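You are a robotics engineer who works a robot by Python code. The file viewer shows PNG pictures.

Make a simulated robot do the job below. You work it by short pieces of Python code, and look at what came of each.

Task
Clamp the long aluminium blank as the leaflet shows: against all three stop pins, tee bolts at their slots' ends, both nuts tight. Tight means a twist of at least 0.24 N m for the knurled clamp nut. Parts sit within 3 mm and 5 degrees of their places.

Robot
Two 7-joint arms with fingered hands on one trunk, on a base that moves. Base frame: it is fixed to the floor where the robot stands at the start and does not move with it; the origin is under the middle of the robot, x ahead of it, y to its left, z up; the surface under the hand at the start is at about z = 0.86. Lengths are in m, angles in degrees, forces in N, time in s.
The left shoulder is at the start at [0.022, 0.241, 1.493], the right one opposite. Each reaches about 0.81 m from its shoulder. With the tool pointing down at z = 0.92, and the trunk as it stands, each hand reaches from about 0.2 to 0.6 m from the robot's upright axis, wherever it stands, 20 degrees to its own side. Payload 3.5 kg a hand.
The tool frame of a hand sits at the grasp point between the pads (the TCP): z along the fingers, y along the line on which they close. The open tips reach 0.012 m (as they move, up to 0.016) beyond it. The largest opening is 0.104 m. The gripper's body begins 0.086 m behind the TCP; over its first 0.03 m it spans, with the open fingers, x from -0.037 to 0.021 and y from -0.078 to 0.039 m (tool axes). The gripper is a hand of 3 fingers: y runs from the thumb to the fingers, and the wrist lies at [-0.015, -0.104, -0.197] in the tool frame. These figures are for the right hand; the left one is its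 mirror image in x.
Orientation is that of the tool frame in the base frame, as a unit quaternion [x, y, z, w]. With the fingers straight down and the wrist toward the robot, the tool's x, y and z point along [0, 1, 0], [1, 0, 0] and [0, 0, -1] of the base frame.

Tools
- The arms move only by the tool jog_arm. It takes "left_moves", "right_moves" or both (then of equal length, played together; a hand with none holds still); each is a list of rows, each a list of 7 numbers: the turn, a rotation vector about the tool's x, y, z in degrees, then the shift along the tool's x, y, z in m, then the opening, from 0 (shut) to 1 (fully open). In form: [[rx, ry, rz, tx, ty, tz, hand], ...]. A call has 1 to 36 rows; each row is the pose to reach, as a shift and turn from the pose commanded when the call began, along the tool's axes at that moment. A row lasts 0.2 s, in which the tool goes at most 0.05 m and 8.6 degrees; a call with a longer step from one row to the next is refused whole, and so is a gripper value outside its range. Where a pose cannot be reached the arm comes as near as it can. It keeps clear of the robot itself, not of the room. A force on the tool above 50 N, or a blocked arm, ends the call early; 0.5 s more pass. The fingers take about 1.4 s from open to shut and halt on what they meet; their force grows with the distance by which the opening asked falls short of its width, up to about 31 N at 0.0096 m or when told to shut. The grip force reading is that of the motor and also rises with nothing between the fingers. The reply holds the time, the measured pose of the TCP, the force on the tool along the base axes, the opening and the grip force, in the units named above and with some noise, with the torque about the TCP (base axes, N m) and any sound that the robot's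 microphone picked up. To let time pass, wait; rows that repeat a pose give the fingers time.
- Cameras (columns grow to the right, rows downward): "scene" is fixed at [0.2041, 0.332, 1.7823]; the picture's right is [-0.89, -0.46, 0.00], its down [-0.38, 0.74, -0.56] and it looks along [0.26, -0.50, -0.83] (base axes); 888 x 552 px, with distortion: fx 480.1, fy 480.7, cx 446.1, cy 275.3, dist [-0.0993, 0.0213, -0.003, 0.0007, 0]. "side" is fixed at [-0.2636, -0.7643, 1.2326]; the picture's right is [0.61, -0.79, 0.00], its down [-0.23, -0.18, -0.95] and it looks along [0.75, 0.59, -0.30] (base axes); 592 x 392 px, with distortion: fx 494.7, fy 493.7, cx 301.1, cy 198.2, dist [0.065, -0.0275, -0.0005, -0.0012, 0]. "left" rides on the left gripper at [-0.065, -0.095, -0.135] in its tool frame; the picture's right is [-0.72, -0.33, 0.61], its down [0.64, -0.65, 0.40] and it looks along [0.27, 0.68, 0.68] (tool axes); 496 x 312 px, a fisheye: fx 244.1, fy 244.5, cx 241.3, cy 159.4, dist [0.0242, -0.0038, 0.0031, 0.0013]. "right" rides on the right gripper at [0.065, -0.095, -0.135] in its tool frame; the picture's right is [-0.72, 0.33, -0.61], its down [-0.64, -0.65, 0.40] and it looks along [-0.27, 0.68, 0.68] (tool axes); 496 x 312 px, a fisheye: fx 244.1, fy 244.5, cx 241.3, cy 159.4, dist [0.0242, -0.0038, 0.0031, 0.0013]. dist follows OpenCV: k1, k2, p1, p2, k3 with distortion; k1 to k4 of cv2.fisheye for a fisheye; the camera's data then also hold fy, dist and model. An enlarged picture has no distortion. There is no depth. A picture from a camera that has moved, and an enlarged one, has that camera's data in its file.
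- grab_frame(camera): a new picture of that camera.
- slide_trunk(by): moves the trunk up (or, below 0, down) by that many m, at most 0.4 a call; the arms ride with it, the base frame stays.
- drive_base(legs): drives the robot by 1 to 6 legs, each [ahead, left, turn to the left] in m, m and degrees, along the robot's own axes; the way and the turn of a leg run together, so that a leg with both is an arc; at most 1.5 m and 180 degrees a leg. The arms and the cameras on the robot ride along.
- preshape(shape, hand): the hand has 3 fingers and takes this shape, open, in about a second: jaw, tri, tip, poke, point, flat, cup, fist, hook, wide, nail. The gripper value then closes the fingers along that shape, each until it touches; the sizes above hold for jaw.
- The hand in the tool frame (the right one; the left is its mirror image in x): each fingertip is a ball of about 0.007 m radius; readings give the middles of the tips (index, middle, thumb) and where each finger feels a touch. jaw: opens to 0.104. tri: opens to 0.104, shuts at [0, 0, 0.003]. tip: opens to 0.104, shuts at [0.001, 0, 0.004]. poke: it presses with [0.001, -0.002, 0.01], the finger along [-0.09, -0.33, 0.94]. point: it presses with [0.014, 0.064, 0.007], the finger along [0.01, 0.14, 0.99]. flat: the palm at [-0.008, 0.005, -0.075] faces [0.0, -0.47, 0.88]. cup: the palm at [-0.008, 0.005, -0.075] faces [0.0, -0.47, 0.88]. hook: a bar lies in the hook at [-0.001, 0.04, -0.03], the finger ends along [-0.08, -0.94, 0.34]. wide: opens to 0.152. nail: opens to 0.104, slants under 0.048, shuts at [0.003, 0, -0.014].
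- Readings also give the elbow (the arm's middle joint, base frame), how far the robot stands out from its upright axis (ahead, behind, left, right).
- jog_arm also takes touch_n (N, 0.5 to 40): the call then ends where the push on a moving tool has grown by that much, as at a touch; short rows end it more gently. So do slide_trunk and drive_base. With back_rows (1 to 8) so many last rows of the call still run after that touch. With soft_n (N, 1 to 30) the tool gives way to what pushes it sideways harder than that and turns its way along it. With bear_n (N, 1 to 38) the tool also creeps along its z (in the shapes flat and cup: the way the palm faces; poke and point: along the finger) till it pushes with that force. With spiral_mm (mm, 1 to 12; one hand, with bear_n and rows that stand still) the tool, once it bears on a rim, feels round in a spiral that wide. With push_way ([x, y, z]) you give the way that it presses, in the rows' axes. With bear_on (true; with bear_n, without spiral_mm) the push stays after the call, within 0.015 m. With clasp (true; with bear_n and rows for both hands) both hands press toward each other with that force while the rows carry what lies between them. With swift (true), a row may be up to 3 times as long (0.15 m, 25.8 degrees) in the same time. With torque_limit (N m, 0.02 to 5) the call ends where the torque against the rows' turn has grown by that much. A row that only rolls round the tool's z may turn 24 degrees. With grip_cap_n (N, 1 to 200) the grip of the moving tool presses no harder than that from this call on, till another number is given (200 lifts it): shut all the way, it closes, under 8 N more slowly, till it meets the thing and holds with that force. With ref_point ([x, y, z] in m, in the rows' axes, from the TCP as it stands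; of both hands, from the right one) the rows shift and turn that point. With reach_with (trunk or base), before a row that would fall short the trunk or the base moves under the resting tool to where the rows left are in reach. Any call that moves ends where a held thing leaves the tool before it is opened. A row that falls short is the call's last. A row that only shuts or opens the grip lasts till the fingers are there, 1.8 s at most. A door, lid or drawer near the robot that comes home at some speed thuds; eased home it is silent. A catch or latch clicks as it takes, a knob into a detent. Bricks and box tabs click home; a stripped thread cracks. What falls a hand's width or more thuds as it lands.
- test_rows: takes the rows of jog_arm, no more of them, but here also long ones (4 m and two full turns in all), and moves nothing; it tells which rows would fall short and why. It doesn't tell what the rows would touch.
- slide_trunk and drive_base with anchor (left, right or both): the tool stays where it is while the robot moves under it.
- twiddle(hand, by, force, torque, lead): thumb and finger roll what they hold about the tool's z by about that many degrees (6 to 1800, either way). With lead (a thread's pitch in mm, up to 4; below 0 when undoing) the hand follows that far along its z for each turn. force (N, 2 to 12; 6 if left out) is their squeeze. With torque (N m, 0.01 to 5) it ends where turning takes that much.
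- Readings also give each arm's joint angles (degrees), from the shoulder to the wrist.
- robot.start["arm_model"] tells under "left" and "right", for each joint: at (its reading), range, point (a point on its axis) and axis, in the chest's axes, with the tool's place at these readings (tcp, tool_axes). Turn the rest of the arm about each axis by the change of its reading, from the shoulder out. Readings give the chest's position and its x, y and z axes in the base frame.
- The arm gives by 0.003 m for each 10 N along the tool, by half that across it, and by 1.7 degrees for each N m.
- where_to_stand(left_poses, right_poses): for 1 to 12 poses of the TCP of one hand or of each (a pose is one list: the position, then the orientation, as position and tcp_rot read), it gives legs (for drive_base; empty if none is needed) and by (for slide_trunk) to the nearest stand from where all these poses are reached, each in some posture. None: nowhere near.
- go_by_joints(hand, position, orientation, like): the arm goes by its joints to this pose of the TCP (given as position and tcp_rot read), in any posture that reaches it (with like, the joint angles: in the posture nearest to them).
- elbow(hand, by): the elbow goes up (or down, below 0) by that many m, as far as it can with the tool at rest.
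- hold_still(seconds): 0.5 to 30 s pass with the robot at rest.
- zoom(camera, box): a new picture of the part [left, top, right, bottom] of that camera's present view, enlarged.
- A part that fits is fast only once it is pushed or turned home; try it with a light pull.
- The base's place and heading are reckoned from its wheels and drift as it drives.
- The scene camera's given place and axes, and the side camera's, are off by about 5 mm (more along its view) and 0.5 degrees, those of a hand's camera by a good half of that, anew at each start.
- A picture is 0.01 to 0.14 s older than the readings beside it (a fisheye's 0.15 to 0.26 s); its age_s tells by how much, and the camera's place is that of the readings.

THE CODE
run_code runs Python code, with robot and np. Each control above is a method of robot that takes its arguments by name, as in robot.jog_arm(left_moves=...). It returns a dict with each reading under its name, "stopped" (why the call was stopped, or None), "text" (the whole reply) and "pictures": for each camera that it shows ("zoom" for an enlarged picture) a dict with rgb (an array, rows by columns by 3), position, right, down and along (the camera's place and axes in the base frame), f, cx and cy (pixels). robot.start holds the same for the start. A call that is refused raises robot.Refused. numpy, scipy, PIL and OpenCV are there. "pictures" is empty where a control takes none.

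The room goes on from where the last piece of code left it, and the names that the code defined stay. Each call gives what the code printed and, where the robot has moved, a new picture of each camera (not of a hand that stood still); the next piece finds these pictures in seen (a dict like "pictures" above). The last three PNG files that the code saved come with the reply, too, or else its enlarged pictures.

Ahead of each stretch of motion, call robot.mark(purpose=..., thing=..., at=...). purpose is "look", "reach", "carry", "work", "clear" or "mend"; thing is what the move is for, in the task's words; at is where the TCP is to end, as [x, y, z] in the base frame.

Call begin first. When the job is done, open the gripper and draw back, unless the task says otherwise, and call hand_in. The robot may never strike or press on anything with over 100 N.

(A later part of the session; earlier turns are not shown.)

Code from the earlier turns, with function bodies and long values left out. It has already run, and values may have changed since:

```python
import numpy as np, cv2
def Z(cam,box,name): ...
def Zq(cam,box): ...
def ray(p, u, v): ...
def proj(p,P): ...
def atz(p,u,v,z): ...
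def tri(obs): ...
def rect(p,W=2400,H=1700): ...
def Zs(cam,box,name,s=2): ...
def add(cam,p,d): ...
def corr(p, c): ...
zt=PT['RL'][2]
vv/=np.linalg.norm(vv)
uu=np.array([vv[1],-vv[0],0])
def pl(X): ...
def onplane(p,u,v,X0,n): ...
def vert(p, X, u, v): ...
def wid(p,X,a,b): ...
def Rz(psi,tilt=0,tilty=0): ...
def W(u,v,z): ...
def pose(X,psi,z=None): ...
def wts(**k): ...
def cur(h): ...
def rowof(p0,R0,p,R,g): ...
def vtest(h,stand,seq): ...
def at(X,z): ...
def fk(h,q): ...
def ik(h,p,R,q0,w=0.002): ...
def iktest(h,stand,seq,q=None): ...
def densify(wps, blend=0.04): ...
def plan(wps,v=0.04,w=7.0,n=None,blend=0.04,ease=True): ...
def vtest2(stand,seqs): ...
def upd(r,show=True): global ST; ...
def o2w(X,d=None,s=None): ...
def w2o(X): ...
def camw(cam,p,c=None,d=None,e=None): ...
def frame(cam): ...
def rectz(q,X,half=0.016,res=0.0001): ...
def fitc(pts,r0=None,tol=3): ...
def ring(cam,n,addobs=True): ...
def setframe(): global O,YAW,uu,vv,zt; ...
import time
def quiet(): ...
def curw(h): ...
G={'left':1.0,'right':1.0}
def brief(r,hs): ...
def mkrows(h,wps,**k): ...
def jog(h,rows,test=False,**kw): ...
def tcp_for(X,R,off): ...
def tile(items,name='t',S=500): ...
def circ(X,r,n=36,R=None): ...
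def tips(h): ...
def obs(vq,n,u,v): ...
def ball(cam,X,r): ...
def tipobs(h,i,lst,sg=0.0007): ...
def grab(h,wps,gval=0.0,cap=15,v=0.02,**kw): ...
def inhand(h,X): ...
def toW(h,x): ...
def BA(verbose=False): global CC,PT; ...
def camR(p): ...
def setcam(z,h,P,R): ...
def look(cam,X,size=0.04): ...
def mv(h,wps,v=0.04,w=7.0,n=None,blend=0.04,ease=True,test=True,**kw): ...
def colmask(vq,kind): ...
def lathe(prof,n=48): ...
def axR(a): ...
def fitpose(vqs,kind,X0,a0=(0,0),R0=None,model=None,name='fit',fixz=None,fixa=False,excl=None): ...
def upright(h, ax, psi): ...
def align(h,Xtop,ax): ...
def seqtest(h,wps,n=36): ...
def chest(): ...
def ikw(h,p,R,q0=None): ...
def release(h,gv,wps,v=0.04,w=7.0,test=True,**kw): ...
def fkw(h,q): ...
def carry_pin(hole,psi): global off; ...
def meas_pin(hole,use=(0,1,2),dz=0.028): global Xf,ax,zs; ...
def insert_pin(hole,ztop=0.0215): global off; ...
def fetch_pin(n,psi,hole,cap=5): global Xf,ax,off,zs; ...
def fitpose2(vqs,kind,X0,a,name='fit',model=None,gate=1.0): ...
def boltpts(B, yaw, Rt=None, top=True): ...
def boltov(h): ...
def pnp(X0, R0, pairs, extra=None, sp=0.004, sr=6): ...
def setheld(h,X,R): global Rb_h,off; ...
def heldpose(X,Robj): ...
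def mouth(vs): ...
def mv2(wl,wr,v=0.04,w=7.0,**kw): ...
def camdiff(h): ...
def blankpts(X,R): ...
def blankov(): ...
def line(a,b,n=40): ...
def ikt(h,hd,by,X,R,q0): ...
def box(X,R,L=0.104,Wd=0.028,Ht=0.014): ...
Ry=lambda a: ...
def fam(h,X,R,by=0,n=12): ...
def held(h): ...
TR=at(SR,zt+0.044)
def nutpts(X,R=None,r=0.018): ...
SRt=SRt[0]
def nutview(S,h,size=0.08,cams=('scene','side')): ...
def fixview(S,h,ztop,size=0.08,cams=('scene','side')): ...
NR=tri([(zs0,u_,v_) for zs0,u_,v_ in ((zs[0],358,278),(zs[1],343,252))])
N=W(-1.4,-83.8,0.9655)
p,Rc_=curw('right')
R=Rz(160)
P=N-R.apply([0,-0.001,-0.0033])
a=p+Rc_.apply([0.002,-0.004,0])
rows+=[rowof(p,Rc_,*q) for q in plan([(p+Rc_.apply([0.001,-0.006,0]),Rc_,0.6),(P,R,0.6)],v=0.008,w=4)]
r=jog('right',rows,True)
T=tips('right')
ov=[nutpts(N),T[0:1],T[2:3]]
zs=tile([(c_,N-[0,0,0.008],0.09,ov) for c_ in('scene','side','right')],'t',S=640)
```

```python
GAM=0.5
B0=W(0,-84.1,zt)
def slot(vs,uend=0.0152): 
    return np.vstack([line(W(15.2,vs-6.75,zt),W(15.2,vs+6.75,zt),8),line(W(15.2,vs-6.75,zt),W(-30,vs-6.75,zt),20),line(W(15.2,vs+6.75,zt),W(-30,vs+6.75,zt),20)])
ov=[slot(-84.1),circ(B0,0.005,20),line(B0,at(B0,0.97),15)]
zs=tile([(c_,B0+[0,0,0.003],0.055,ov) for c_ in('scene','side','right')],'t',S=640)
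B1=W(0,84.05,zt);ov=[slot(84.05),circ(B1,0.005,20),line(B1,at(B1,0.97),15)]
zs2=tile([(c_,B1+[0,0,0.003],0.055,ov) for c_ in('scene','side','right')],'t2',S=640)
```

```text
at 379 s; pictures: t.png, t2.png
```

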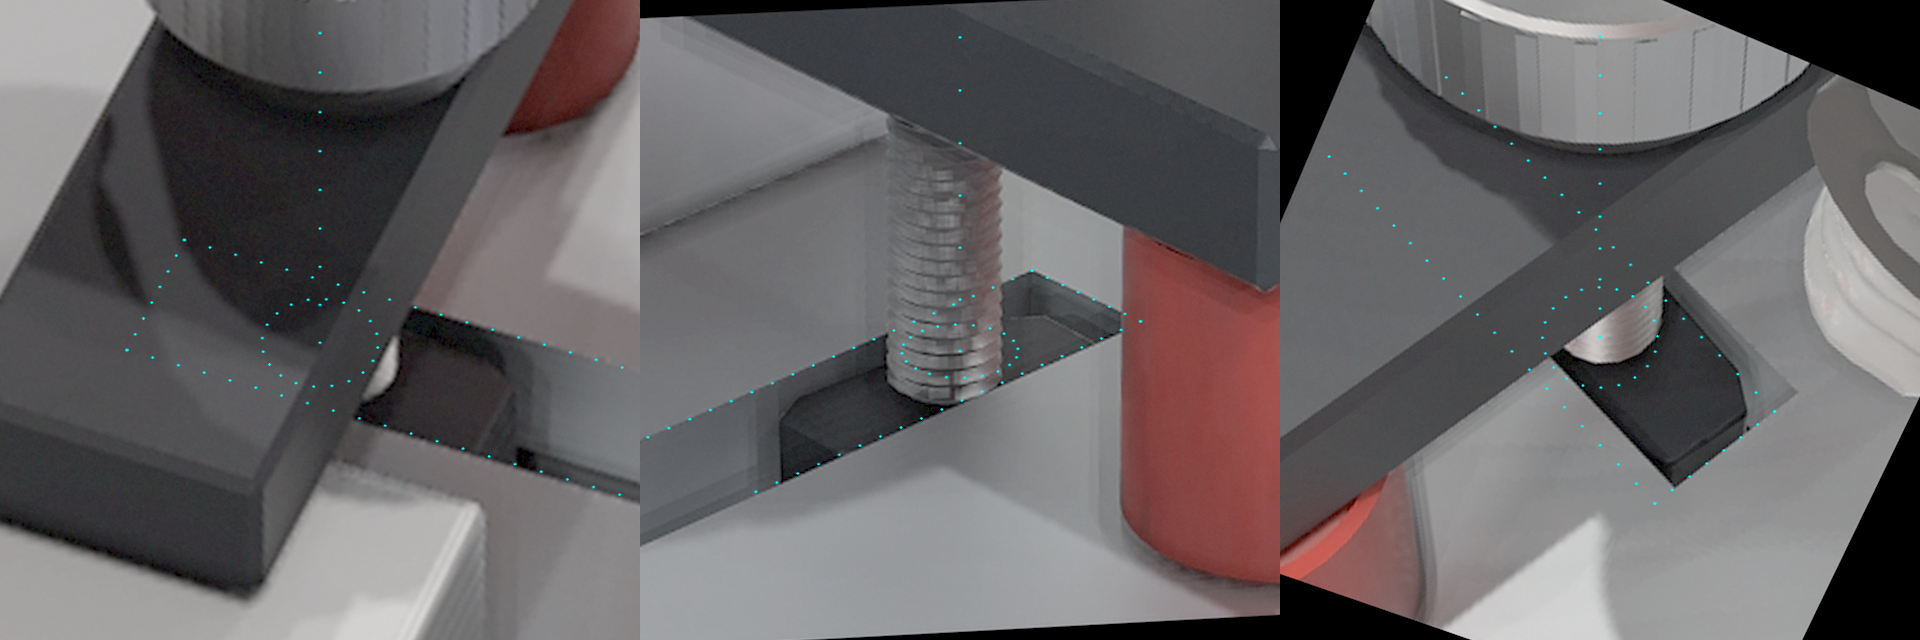

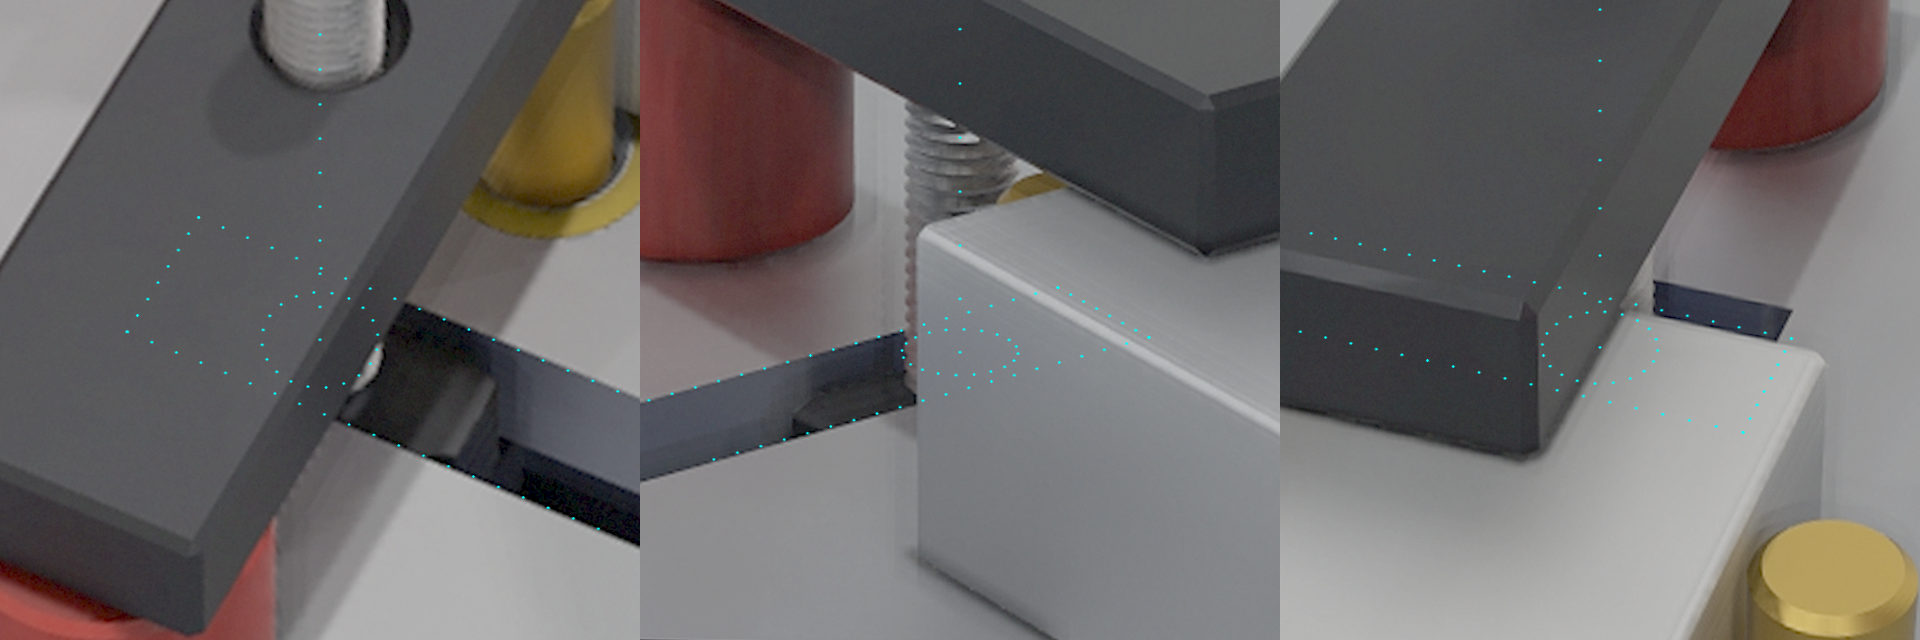

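```python
GAM=0.6
robot.mark(purpose='mend',thing='right tee bolt and its nut',at=w2o(W(0,-84.1,0.9635)).tolist())
rows=[[0,0,0,-0.0004,-0.002,0.0003,0.5],[0,0,0,-0.0007,-0.0038,0.0006,0.42],[0,0,0,-0.0007,-0.0038,0.0006,0.0],[0,0,0,-0.0007,-0.0038,0.0006,0.0],[0,0,0,-0.0007,-0.0038,0.0006,0.0]]
r=jog('right',rows,grip_cap_n=12)
def boltview(vs,h,name='t'):
    B=W(0,vs,zt);ov=[slot(vs),circ(B,0.005,20),nutpts(W(0,vs,0.9658))]
    return tile([(c_,B+[0,0,0.03],0.11,ov) for c_ in('scene','side',h)],name,S=660)
zs=boltview(-84.1,'right')
```

```text
t 381.4 stopped: None
right pl [ -0.3 -82.5] z 0.9631 psi 160.3 zaxis [ 0.13 -0.19] F [0.0, -0.3, 0.0] M [0.01, 0.02, 0.0] w 0.0317 gf 12.0
   q [33.6, 61.5, -63.6, 92.8, 96.8, -82.8, -120.6] tips [[0.001, 0.0234, 0.004], [-0.0079, -0.0026, -0.0561], [0.0002, -0.0218, 0.0031]]
   * left_mean force: [0.02, -0.11, -0.06]
   * right_mean force: [-0.93, 0.34, 0.1]
   * right_touch: [[-0.0003, 0.019, 0.0047], -, [0.0007, -0.0173, 0.0031]]
   * right joints allow a turn about the tool's z of: [80.0, -130.0]
at 381 s; pictures: scene, right, side, t.png
```

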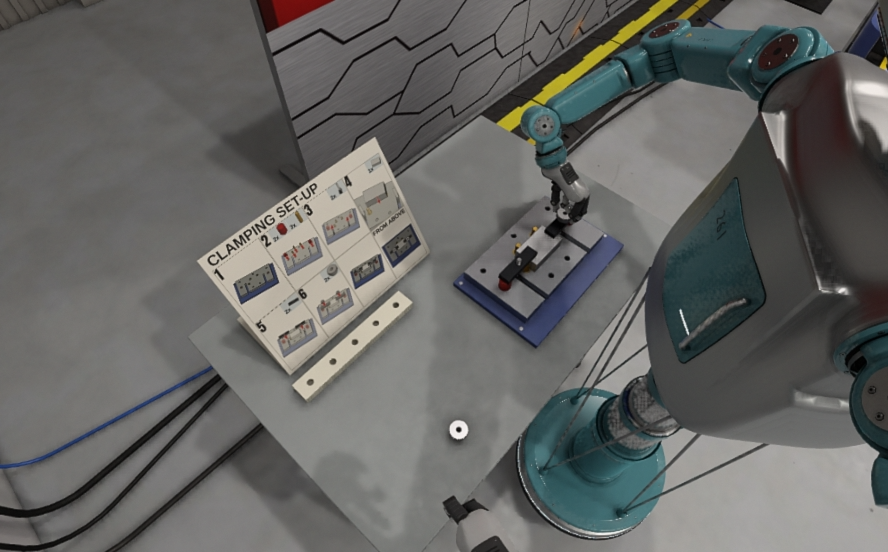

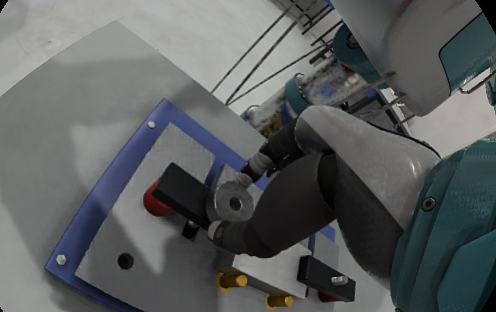

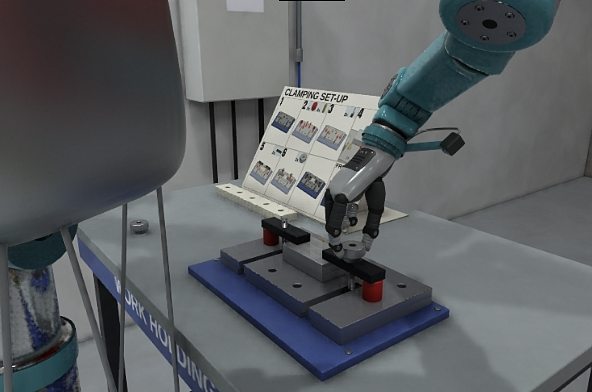

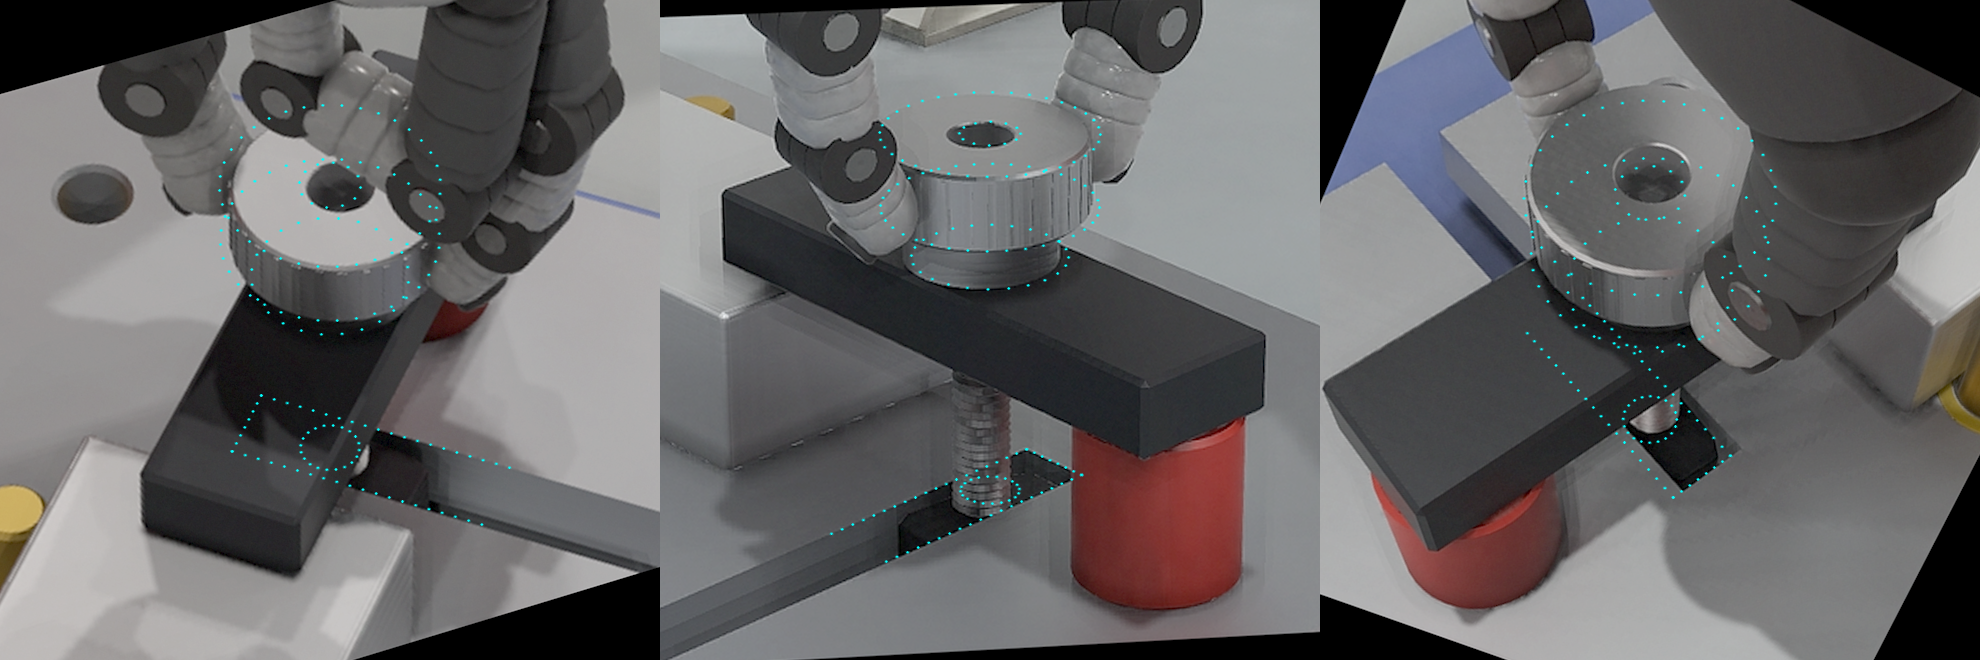

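```python
rows=[[0,0,-a,0,0,0,0.0] for a in (4,12,22,32,40,45)]
print(robot.test_rows(right_moves=rows)['text'])
r=jog('right',rows,ref_point=[0.0006,0.0008,0]);time.sleep(0.4)
zs=boltview(-84.1,'right')
```

```text
every row is in reach
right fingertips at the last pose, as now bent (base frame): [[0.268, -0.433, 0.958], [0.288, -0.414, 1.018], [0.308, -0.413, 0.959]]
t 383.1 stopped: None
right pl [ -0.4 -82.2] z 0.9629 psi -155.3 zaxis [0.12 0.19] F [0.6, -2.2, -1.1] M [-0.01, 0.05, -0.08] w 0.0324 gf 12.4
   q [40.8, 53.7, -72.2, 96.3, 79.7, -100.0, -144.9] tips [[0.0019, 0.022, 0.0035], [-0.0082, -0.0018, -0.0592], [0.0023, -0.0215, 0.0026]]
   * right_touch: [[0.0013, 0.0174, 0.004], -, [0.0023, -0.0163, 0.003]]
   * right joints allow a turn about the tool's z of: [130.0, -90.0]
at 383 s; pictures: scene, right, side, t.png
```

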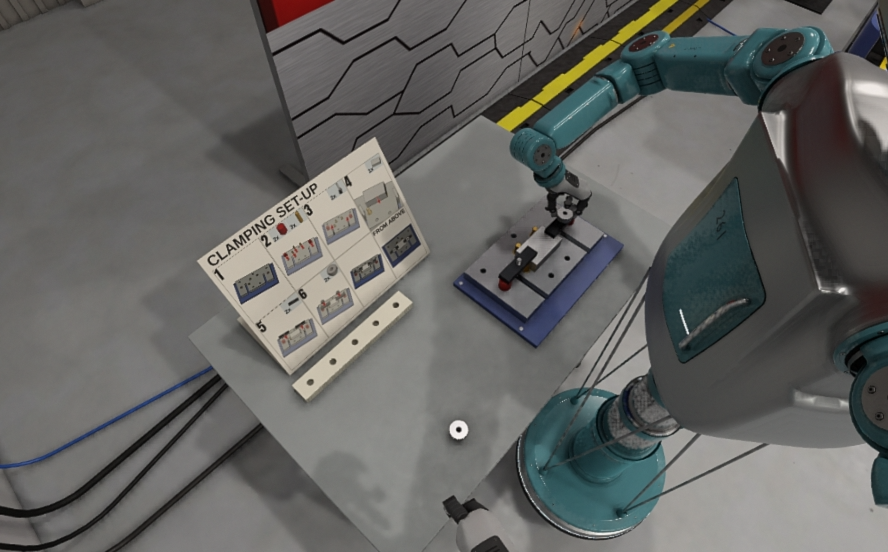

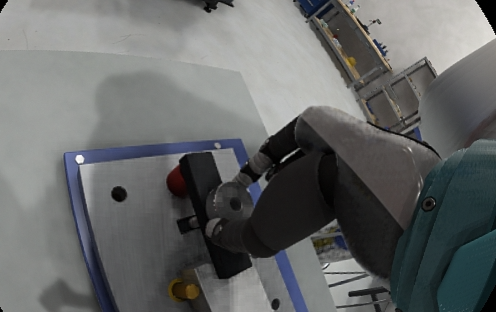

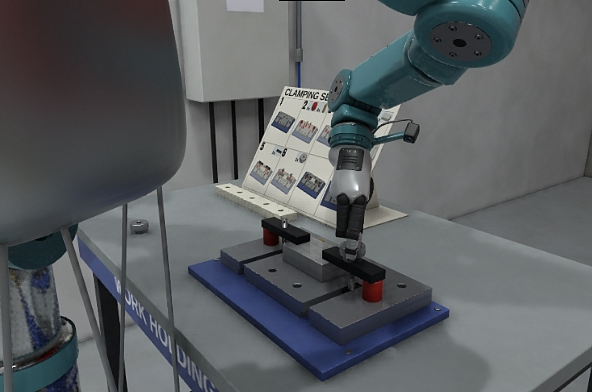

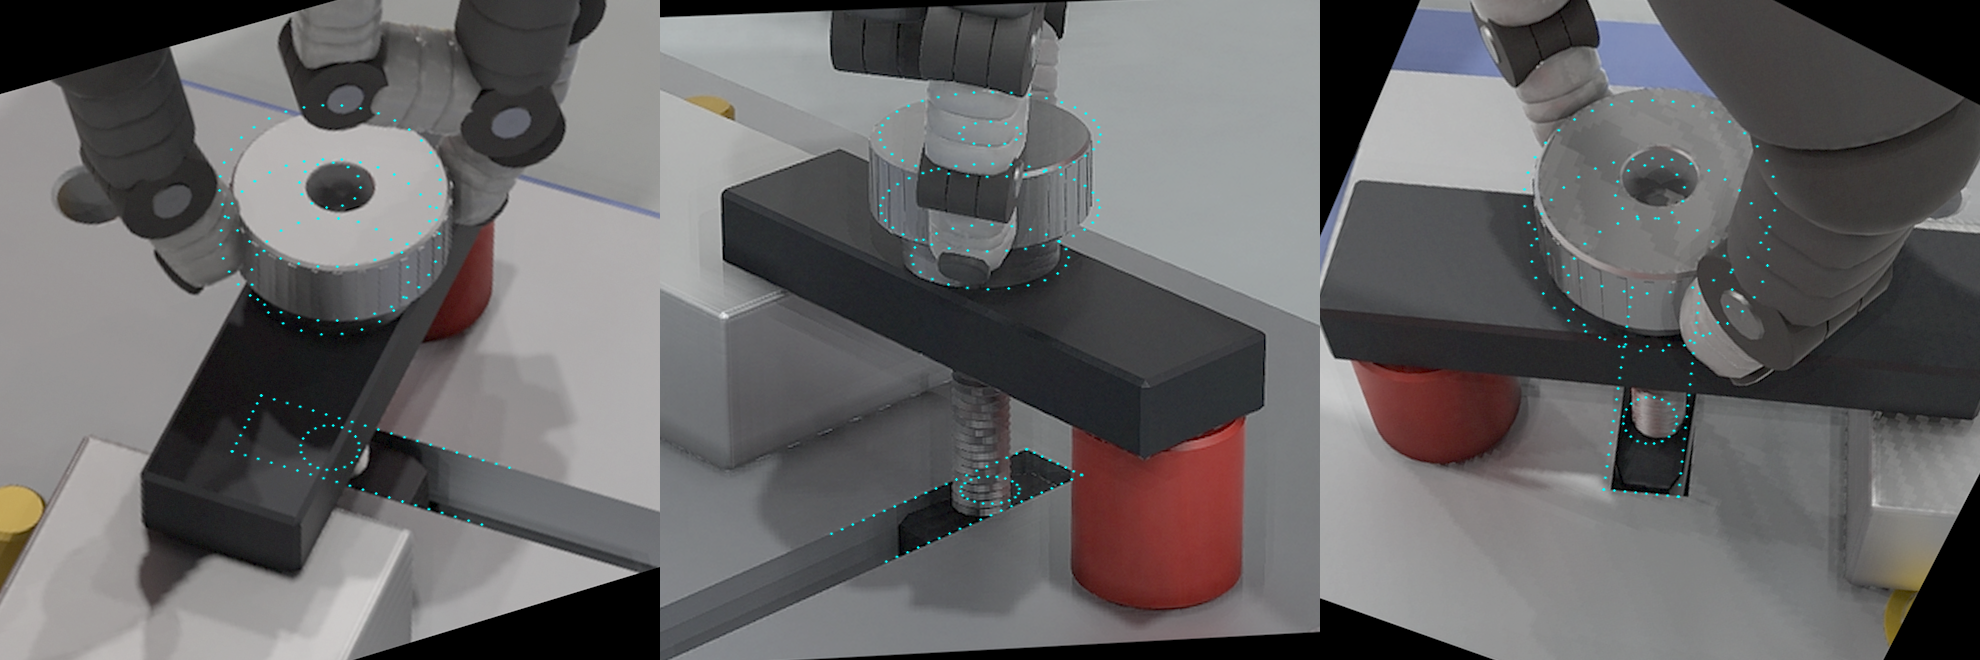

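```python
p,Rc_=curw('right')
rows=[rowof(p,Rc_,p+(s*uu-min(s,0.0015)*vv),Rc_,0.0) for s in np.arange(1,7)*0.001]
r=jog('right',rows,touch_n=6);time.sleep(0.4)
zs=boltview(-84.1,'right')
```

```text
t 384.6 stopped: None
right pl [  2.4 -84.3] z 0.9631 psi -154.9 zaxis [-0.13  0.22] F [-5.0, 1.3, -0.3] M [0.0, 0.03, -0.06] w 0.0322 gf 11.9
   q [41.1, 53.6, -72.2, 95.3, 79.8, -100.3, -146.0] tips [[0.0007, 0.0238, 0.0044], [-0.0082, -0.0018, -0.0592], [-0.002, -0.0202, 0.0027]]
   * right_touch: [[-0.0002, 0.0198, 0.0036], -, [-0.0006, -0.0154, 0.0022]]
   * right joints allow a turn about the tool's z of: [130.0, -80.0]
at 385 s; pictures: scene, side, t.png
```

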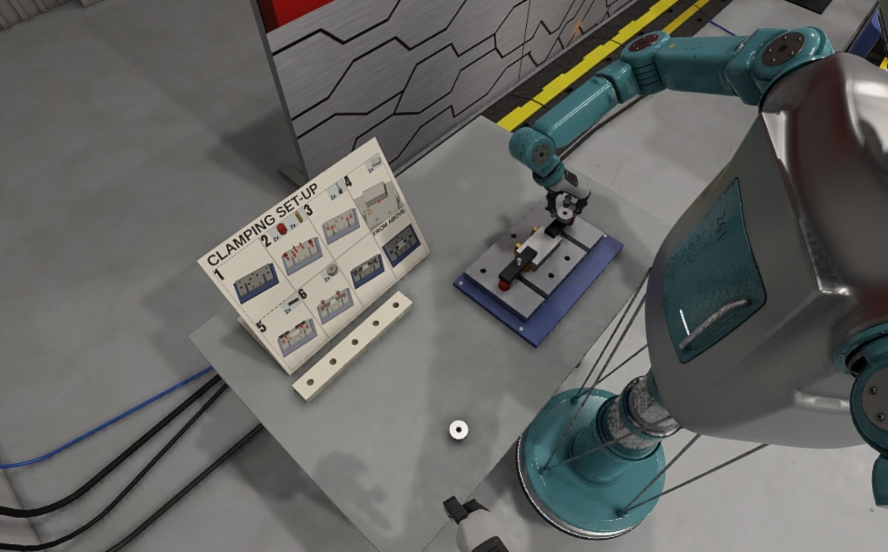

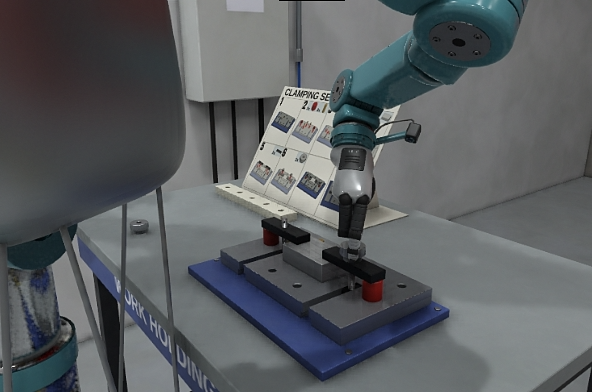

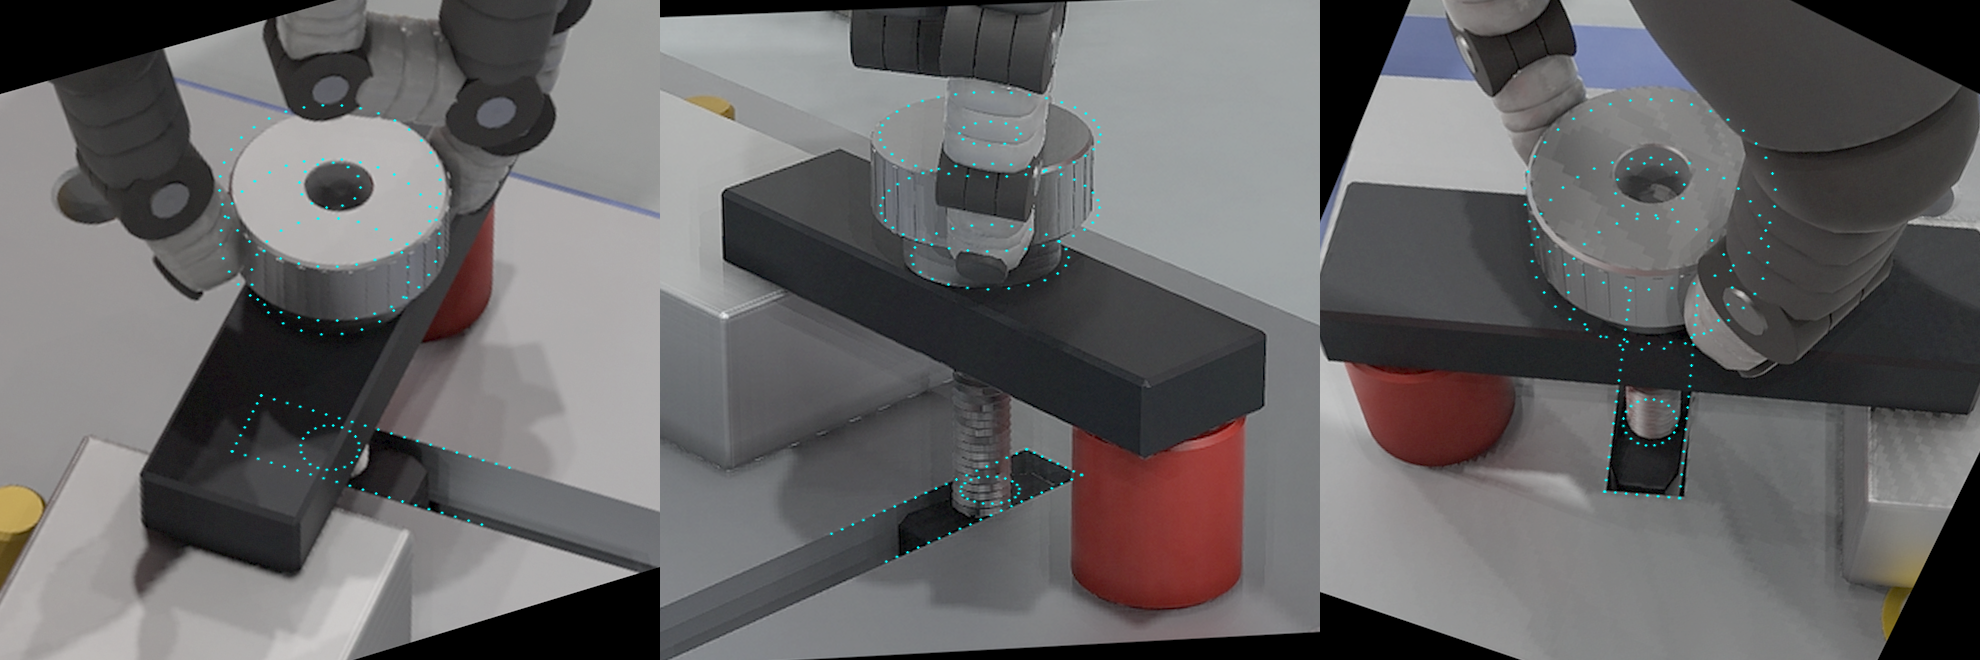

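```python
p,Rc_=curw('right')
Nc=toW('right',[-0.0005,0.0018,0])
def turnrows(h,Nc,angs,shift=np.zeros(3),g=0.0,k=2):
    p,Rc_=curw(h);rows=[]
    for i,a in enumerate(angs):
        Q=Ry(-a);rows.append(rowof(p,Rc_,Nc+Q.apply(p-Nc)+shift*min(1,(i+1)/k),Q*Rc_,g))
    return rows
# the commanded pose lies ahead of the measured one along the push; turn about the hand's own point so that the push keeps its way
rows=turnrows('right',p,[-4,-12,-21,-30,-38,-45,-50],shift=-0.001*uu)
t=robot.test_rows(right_moves=rows)['text'];print(t)
if 'every row is in reach' in t:
    r=jog('right',rows);time.sleep(0.4)
zs=boltview(-84.1,'right')
```

```text
every row is in reach
right fingertips at the last pose, as now bent (base frame): [[0.287, -0.448, 0.958], [0.285, -0.42, 1.021], [0.296, -0.404, 0.959]]
t 386.4 stopped: None
right pl [  4.5 -82.1] z 0.9624 psi -105.0 zaxis [0.03 0.23] F [-0.1, 1.1, -0.3] M [0.06, 0.01, -0.06] w 0.0299 gf 11.3
   q [60.7, 51.2, -105.2, 109.4, 63.3, -98.2, -168.4] tips [[-0.0009, 0.0228, 0.0037], [-0.0082, -0.0018, -0.0592], [0.0012, -0.0222, 0.0021]]
   * right_touch: [[-0.0011, 0.0179, 0.0033], -, [0.0014, -0.017, 0.0033]]
   * right joints allow a turn about the tool's z of: [180.0, -30.0]
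at 386 s; pictures: scene, right, side, t.png
```

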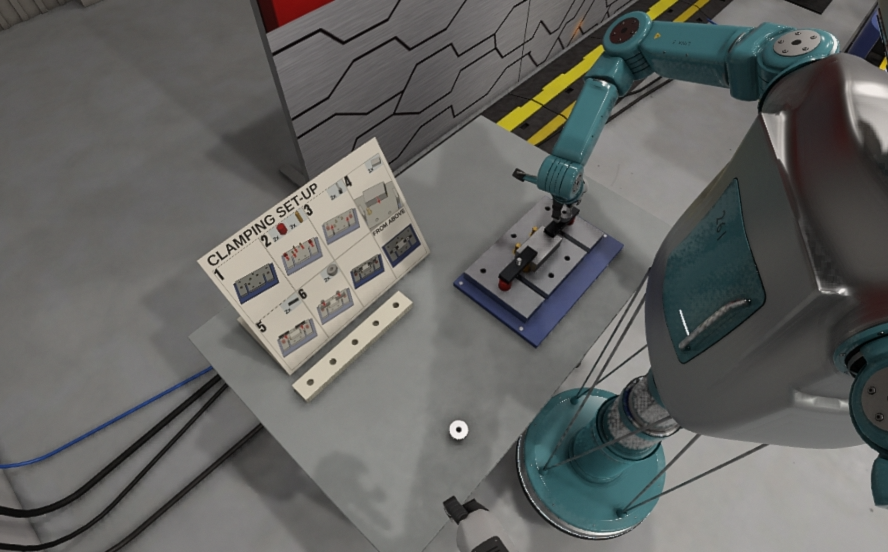

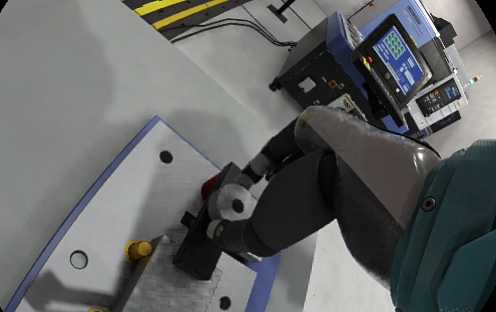

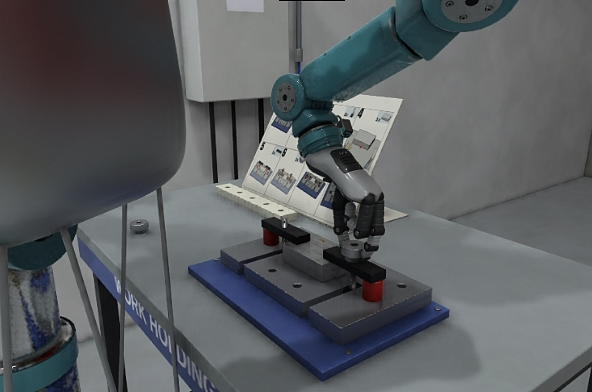

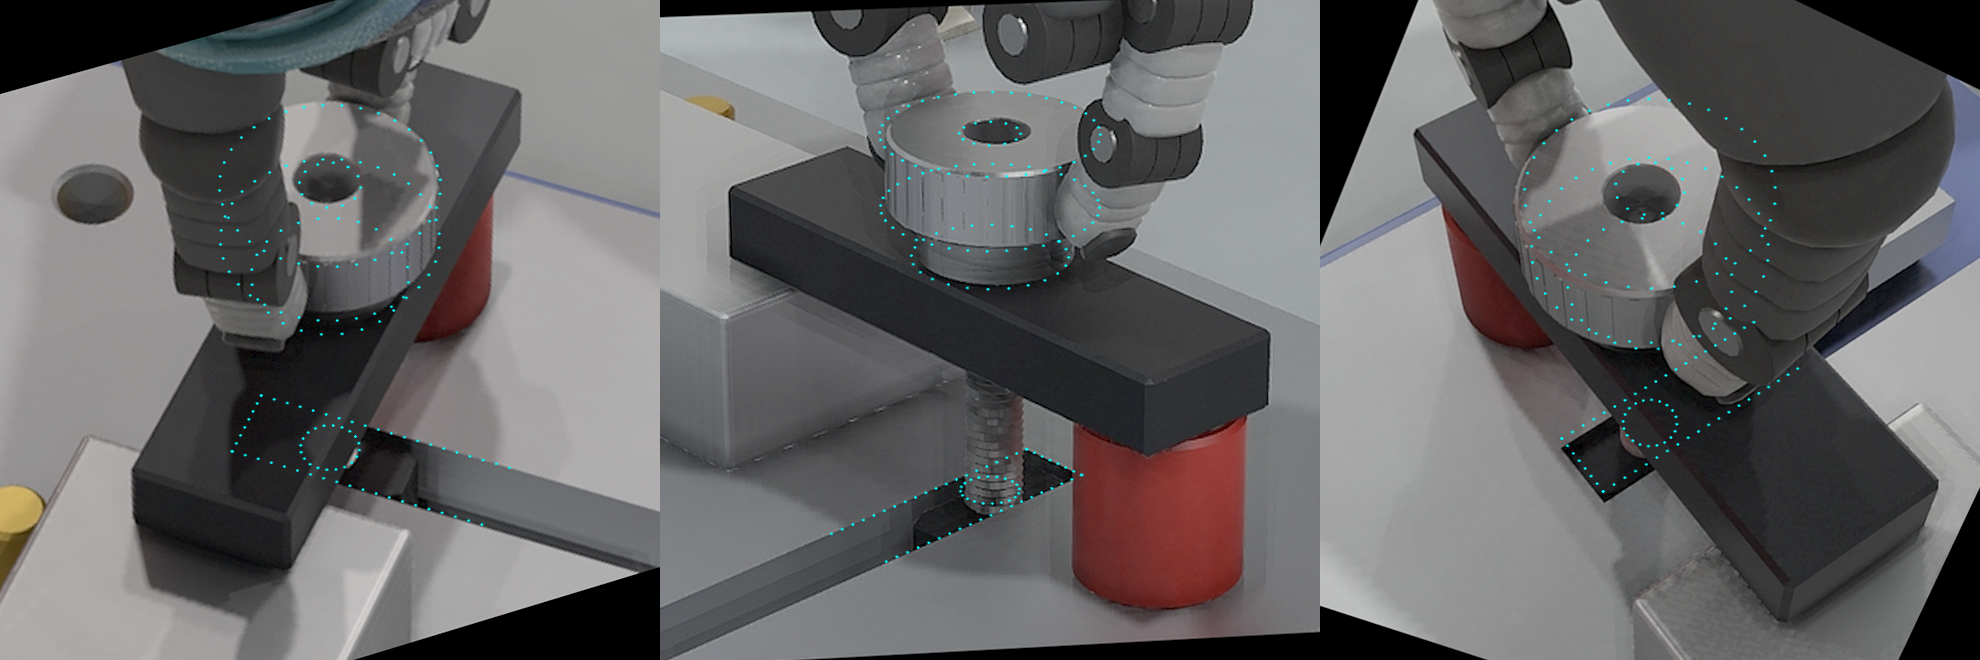

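```python
p,Rc_=curw('right')
robot.mark(purpose='work',thing='first knurled clamp nut',at=w2o(W(0,-84.1,0.9635)).tolist())
angs=[0,3,9,16,23,30,37,44,51,58,64,70]+list(np.arange(75,191,5))
rows=turnrows('right',p,angs,shift=-0.0015*uu-0.0005*vv,k=16)
t=robot.test_rows(right_moves=rows)['text'];print(len(rows),t)
if 'every row is in reach' in t:
    r=jog('right',rows,grip_cap_n=18,torque_limit=0.42)
    r=upd(robot.hold_still(seconds=0.6),False);brief(r,['right'])
zs=boltview(-84.1,'right')
```

```text
36 right hand would fall short: row 35, 36 (row 35: joint 3, 7 at its end (1 is at the shoulder); short by 0.002 m and 137.0 degrees; another posture of the arm reaches the last pose; with reach_with the robot looks for a place from which the rows are in reach)
right fingertips at the last pose, as now bent (base frame): [[0.301, -0.404, 0.958], [0.297, -0.429, 1.021], [0.281, -0.444, 0.959]]
at 386 s; pictures: scene, side, t.png
```

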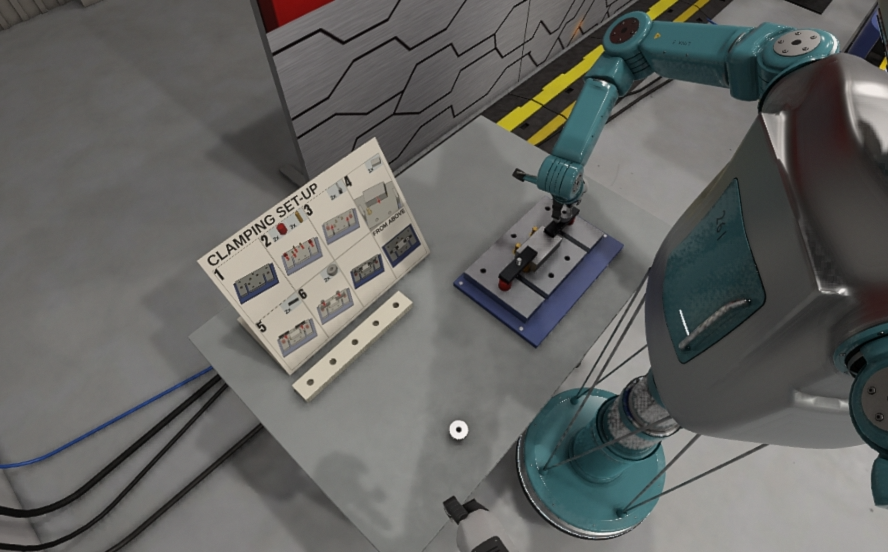

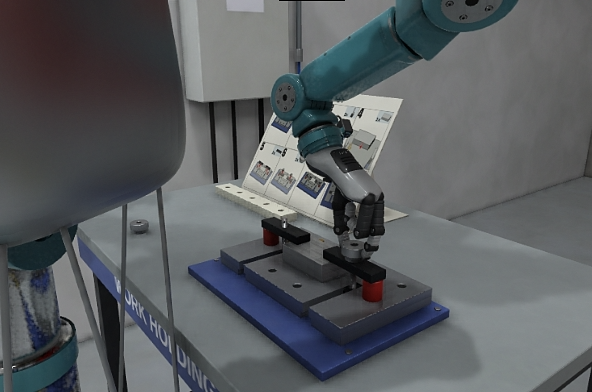

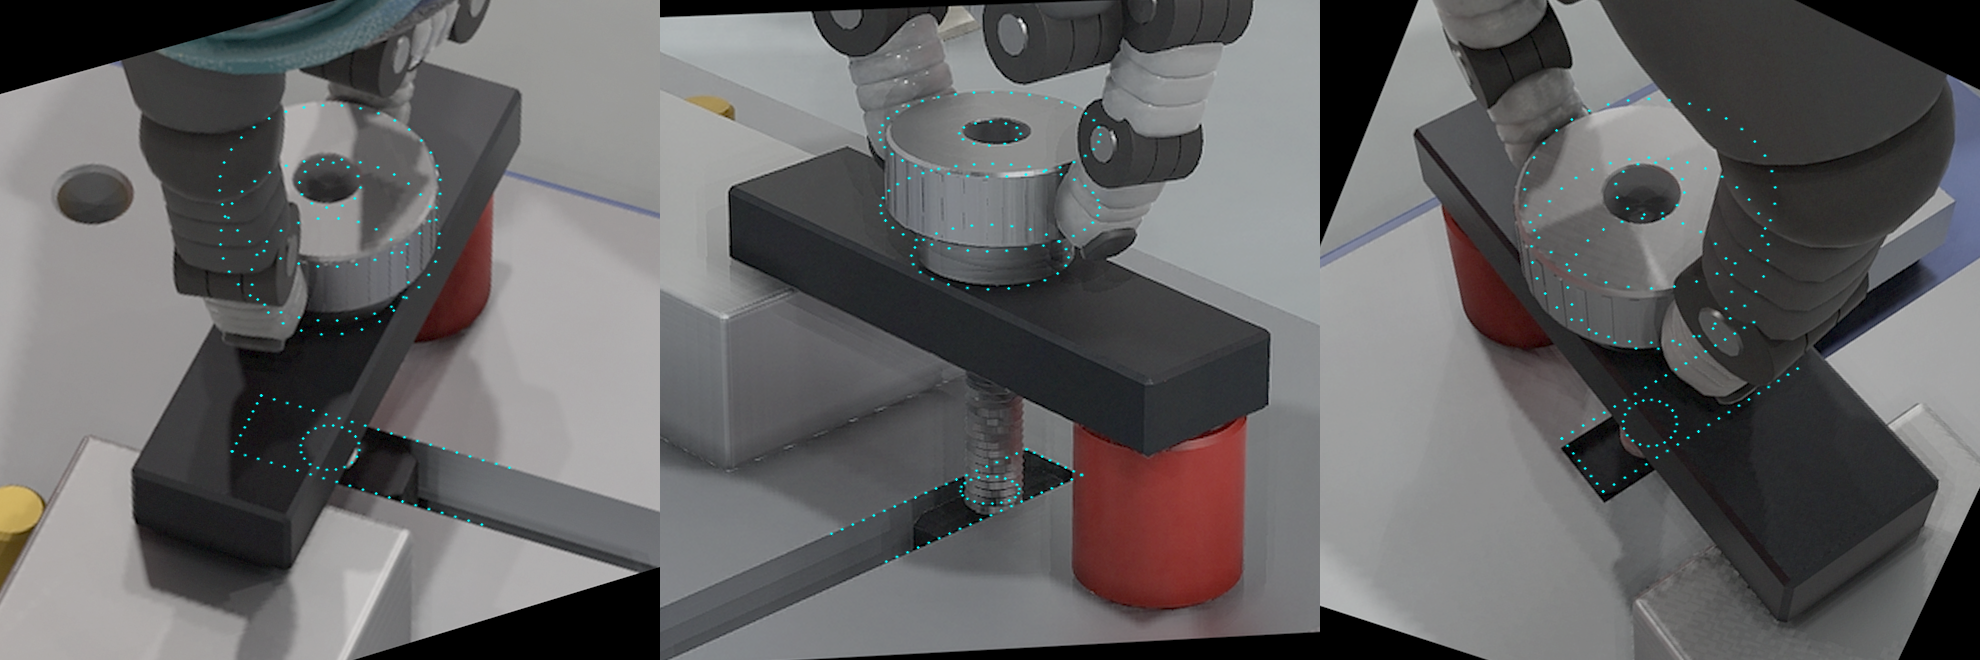

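```python
angs=[0,3,9,16,23,30,37,44,51,57,63,69]+list(np.arange(74,176,4.4))
rows=turnrows('right',p,angs,shift=-0.0015*uu-0.0005*vv,k=16)
t=robot.test_rows(right_moves=rows)['text'];print(len(rows),t)
if 'every row is in reach' in t:
    r=jog('right',rows,grip_cap_n=18,torque_limit=0.42)
    r=upd(robot.hold_still(seconds=0.6),False);brief(r,['right'])
zs=boltview(-84.1,'right')
```

```text
36 every row is in reach
right fingertips at the last pose, as now bent (base frame): [[0.296, -0.402, 0.958], [0.298, -0.427, 1.021], [0.286, -0.446, 0.959]]
t 394.5 stopped: stopped in row 26 (right hand): the torque grew by the amount asked; the commanded pose is now the measured one
right pl [ -0.8 -89.3] z 0.962 psi 129.0 zaxis [-1.04 -0.85] F [-5.9, -2.6, 0.1] M [0.02, -0.01, 0.32] w 0.03 gf 17.8
   q [41.7, 71.8, -81.1, 96.3, 112.9, -57.8, -105.6] tips [[0.0005, 0.0221, 0.0032], [-0.0082, -0.0018, -0.0592], [-0.0004, -0.0197, 0.0018]]
   * right_touch: [[-0.0012, 0.0184, 0.0034], -, [-0.0014, -0.0148, 0.0018]]
   * right joints allow a turn about the tool's z of: [50.0, -160.0]
   * stopped in row 26 (right hand): the torque grew by the amount asked; the commanded pose is now the measured one
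t 395.1 stopped: None
right pl [ -0.9 -89.4] z 0.9621 psi 128.9 zaxis [-0.89 -0.92] F [-4.0, -0.8, -0.9] M [0.02, 0.0, 0.25] w 0.0298 gf 18.1
   q [41.7, 71.8, -81.1, 96.3, 112.8, -57.7, -105.6] tips [[0.0005, 0.0221, 0.0032], [-0.0082, -0.0018, -0.0592], [-0.0004, -0.0197, 0.0018]]
   * left_mean force: [-0.05, 0.13, -0.02]
   * right_mean force: [-3.94, -1.92, 0.06]
   * right_touch: [[-0.001, 0.0186, 0.0027], -, [0.0, -0.0148, 0.0021]]
at 395 s; pictures: scene, right, side, t.png
```

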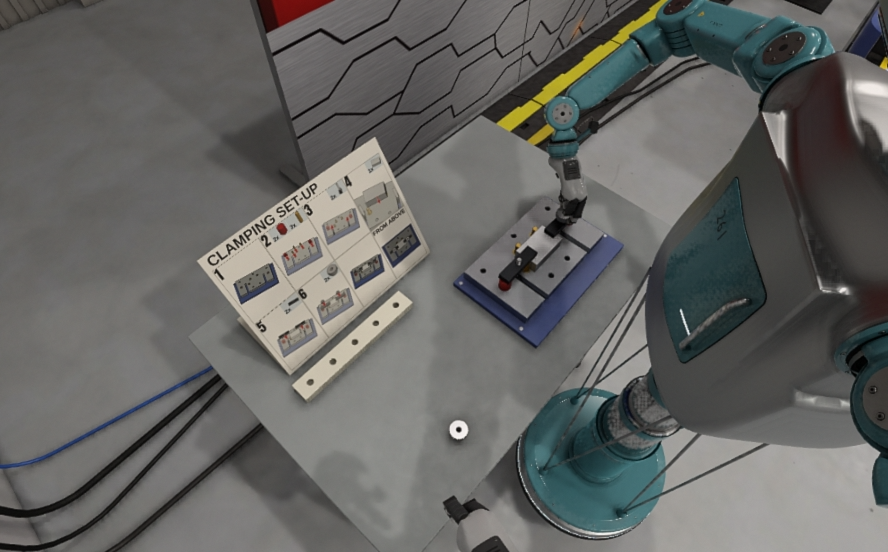

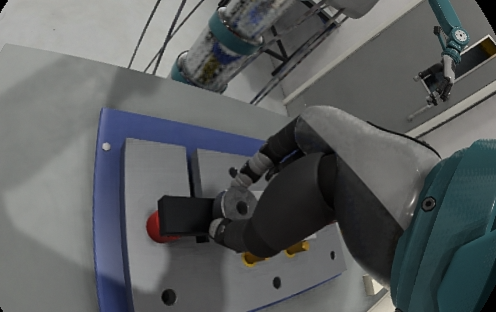

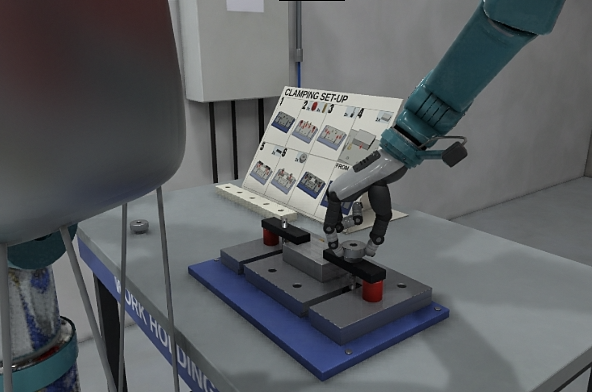

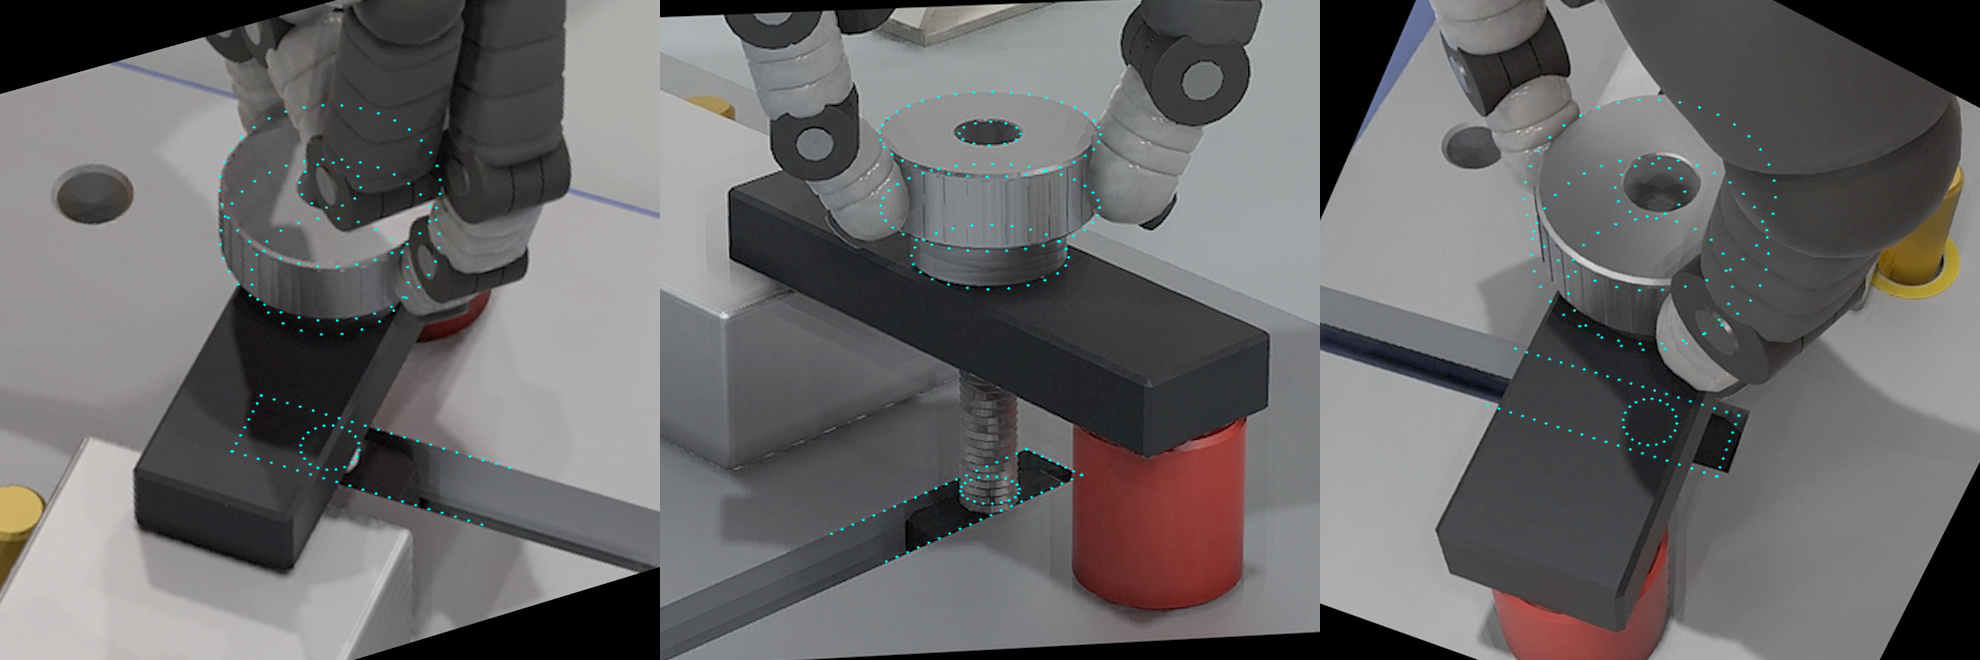

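```python
ms=[]
for i in range(4):
    r=upd(robot.hold_still(seconds=0.5),False);ms.append(r['right_moment'])
print(ms,np.mean(ms,0));brief(r,['right'])
N=W(0,-84.0,0.9658);print(inhand('right',N))
T=tips('right');ov=[nutpts(N),T[0:1],T[2:3]]
zs=tile([(c_,N-[0,0,0.008],0.07,ov) for c_ in('scene','side','right')],'t',S=640)
```

```text
[[0.0, 0.0, 0.32], [0.01, 0.01, 0.3], [0.01, 0.03, 0.31], [-0.01, 0.02, 0.3]] [0.0025 0.015  0.3075]
t 397.1 stopped: None
right pl [ -0.9 -89.3] z 0.9622 psi 128.9 zaxis [-0.74 -0.99] F [-4.6, -0.8, 0.2] M [-0.01, 0.02, 0.3] w 0.0294 gf 18.2
   q [41.7, 71.8, -81.1, 96.4, 112.8, -57.7, -105.6] tips [[0.0005, 0.0221, 0.0032], [-0.0082, -0.0018, -0.0592], [-0.0004, -0.0203, 0.003]]
   * left_mean force: [-0.08, 0.22, -0.03]
   * right_mean force: [-4.08, -1.03, -0.12]
   * right_touch: [[-0.0014, 0.0184, 0.0029], -, [0.0002, -0.0148, 0.0036]]
[-0.0047  0.0023 -0.0037]
at 397 s; pictures: scene, side, t.png
```

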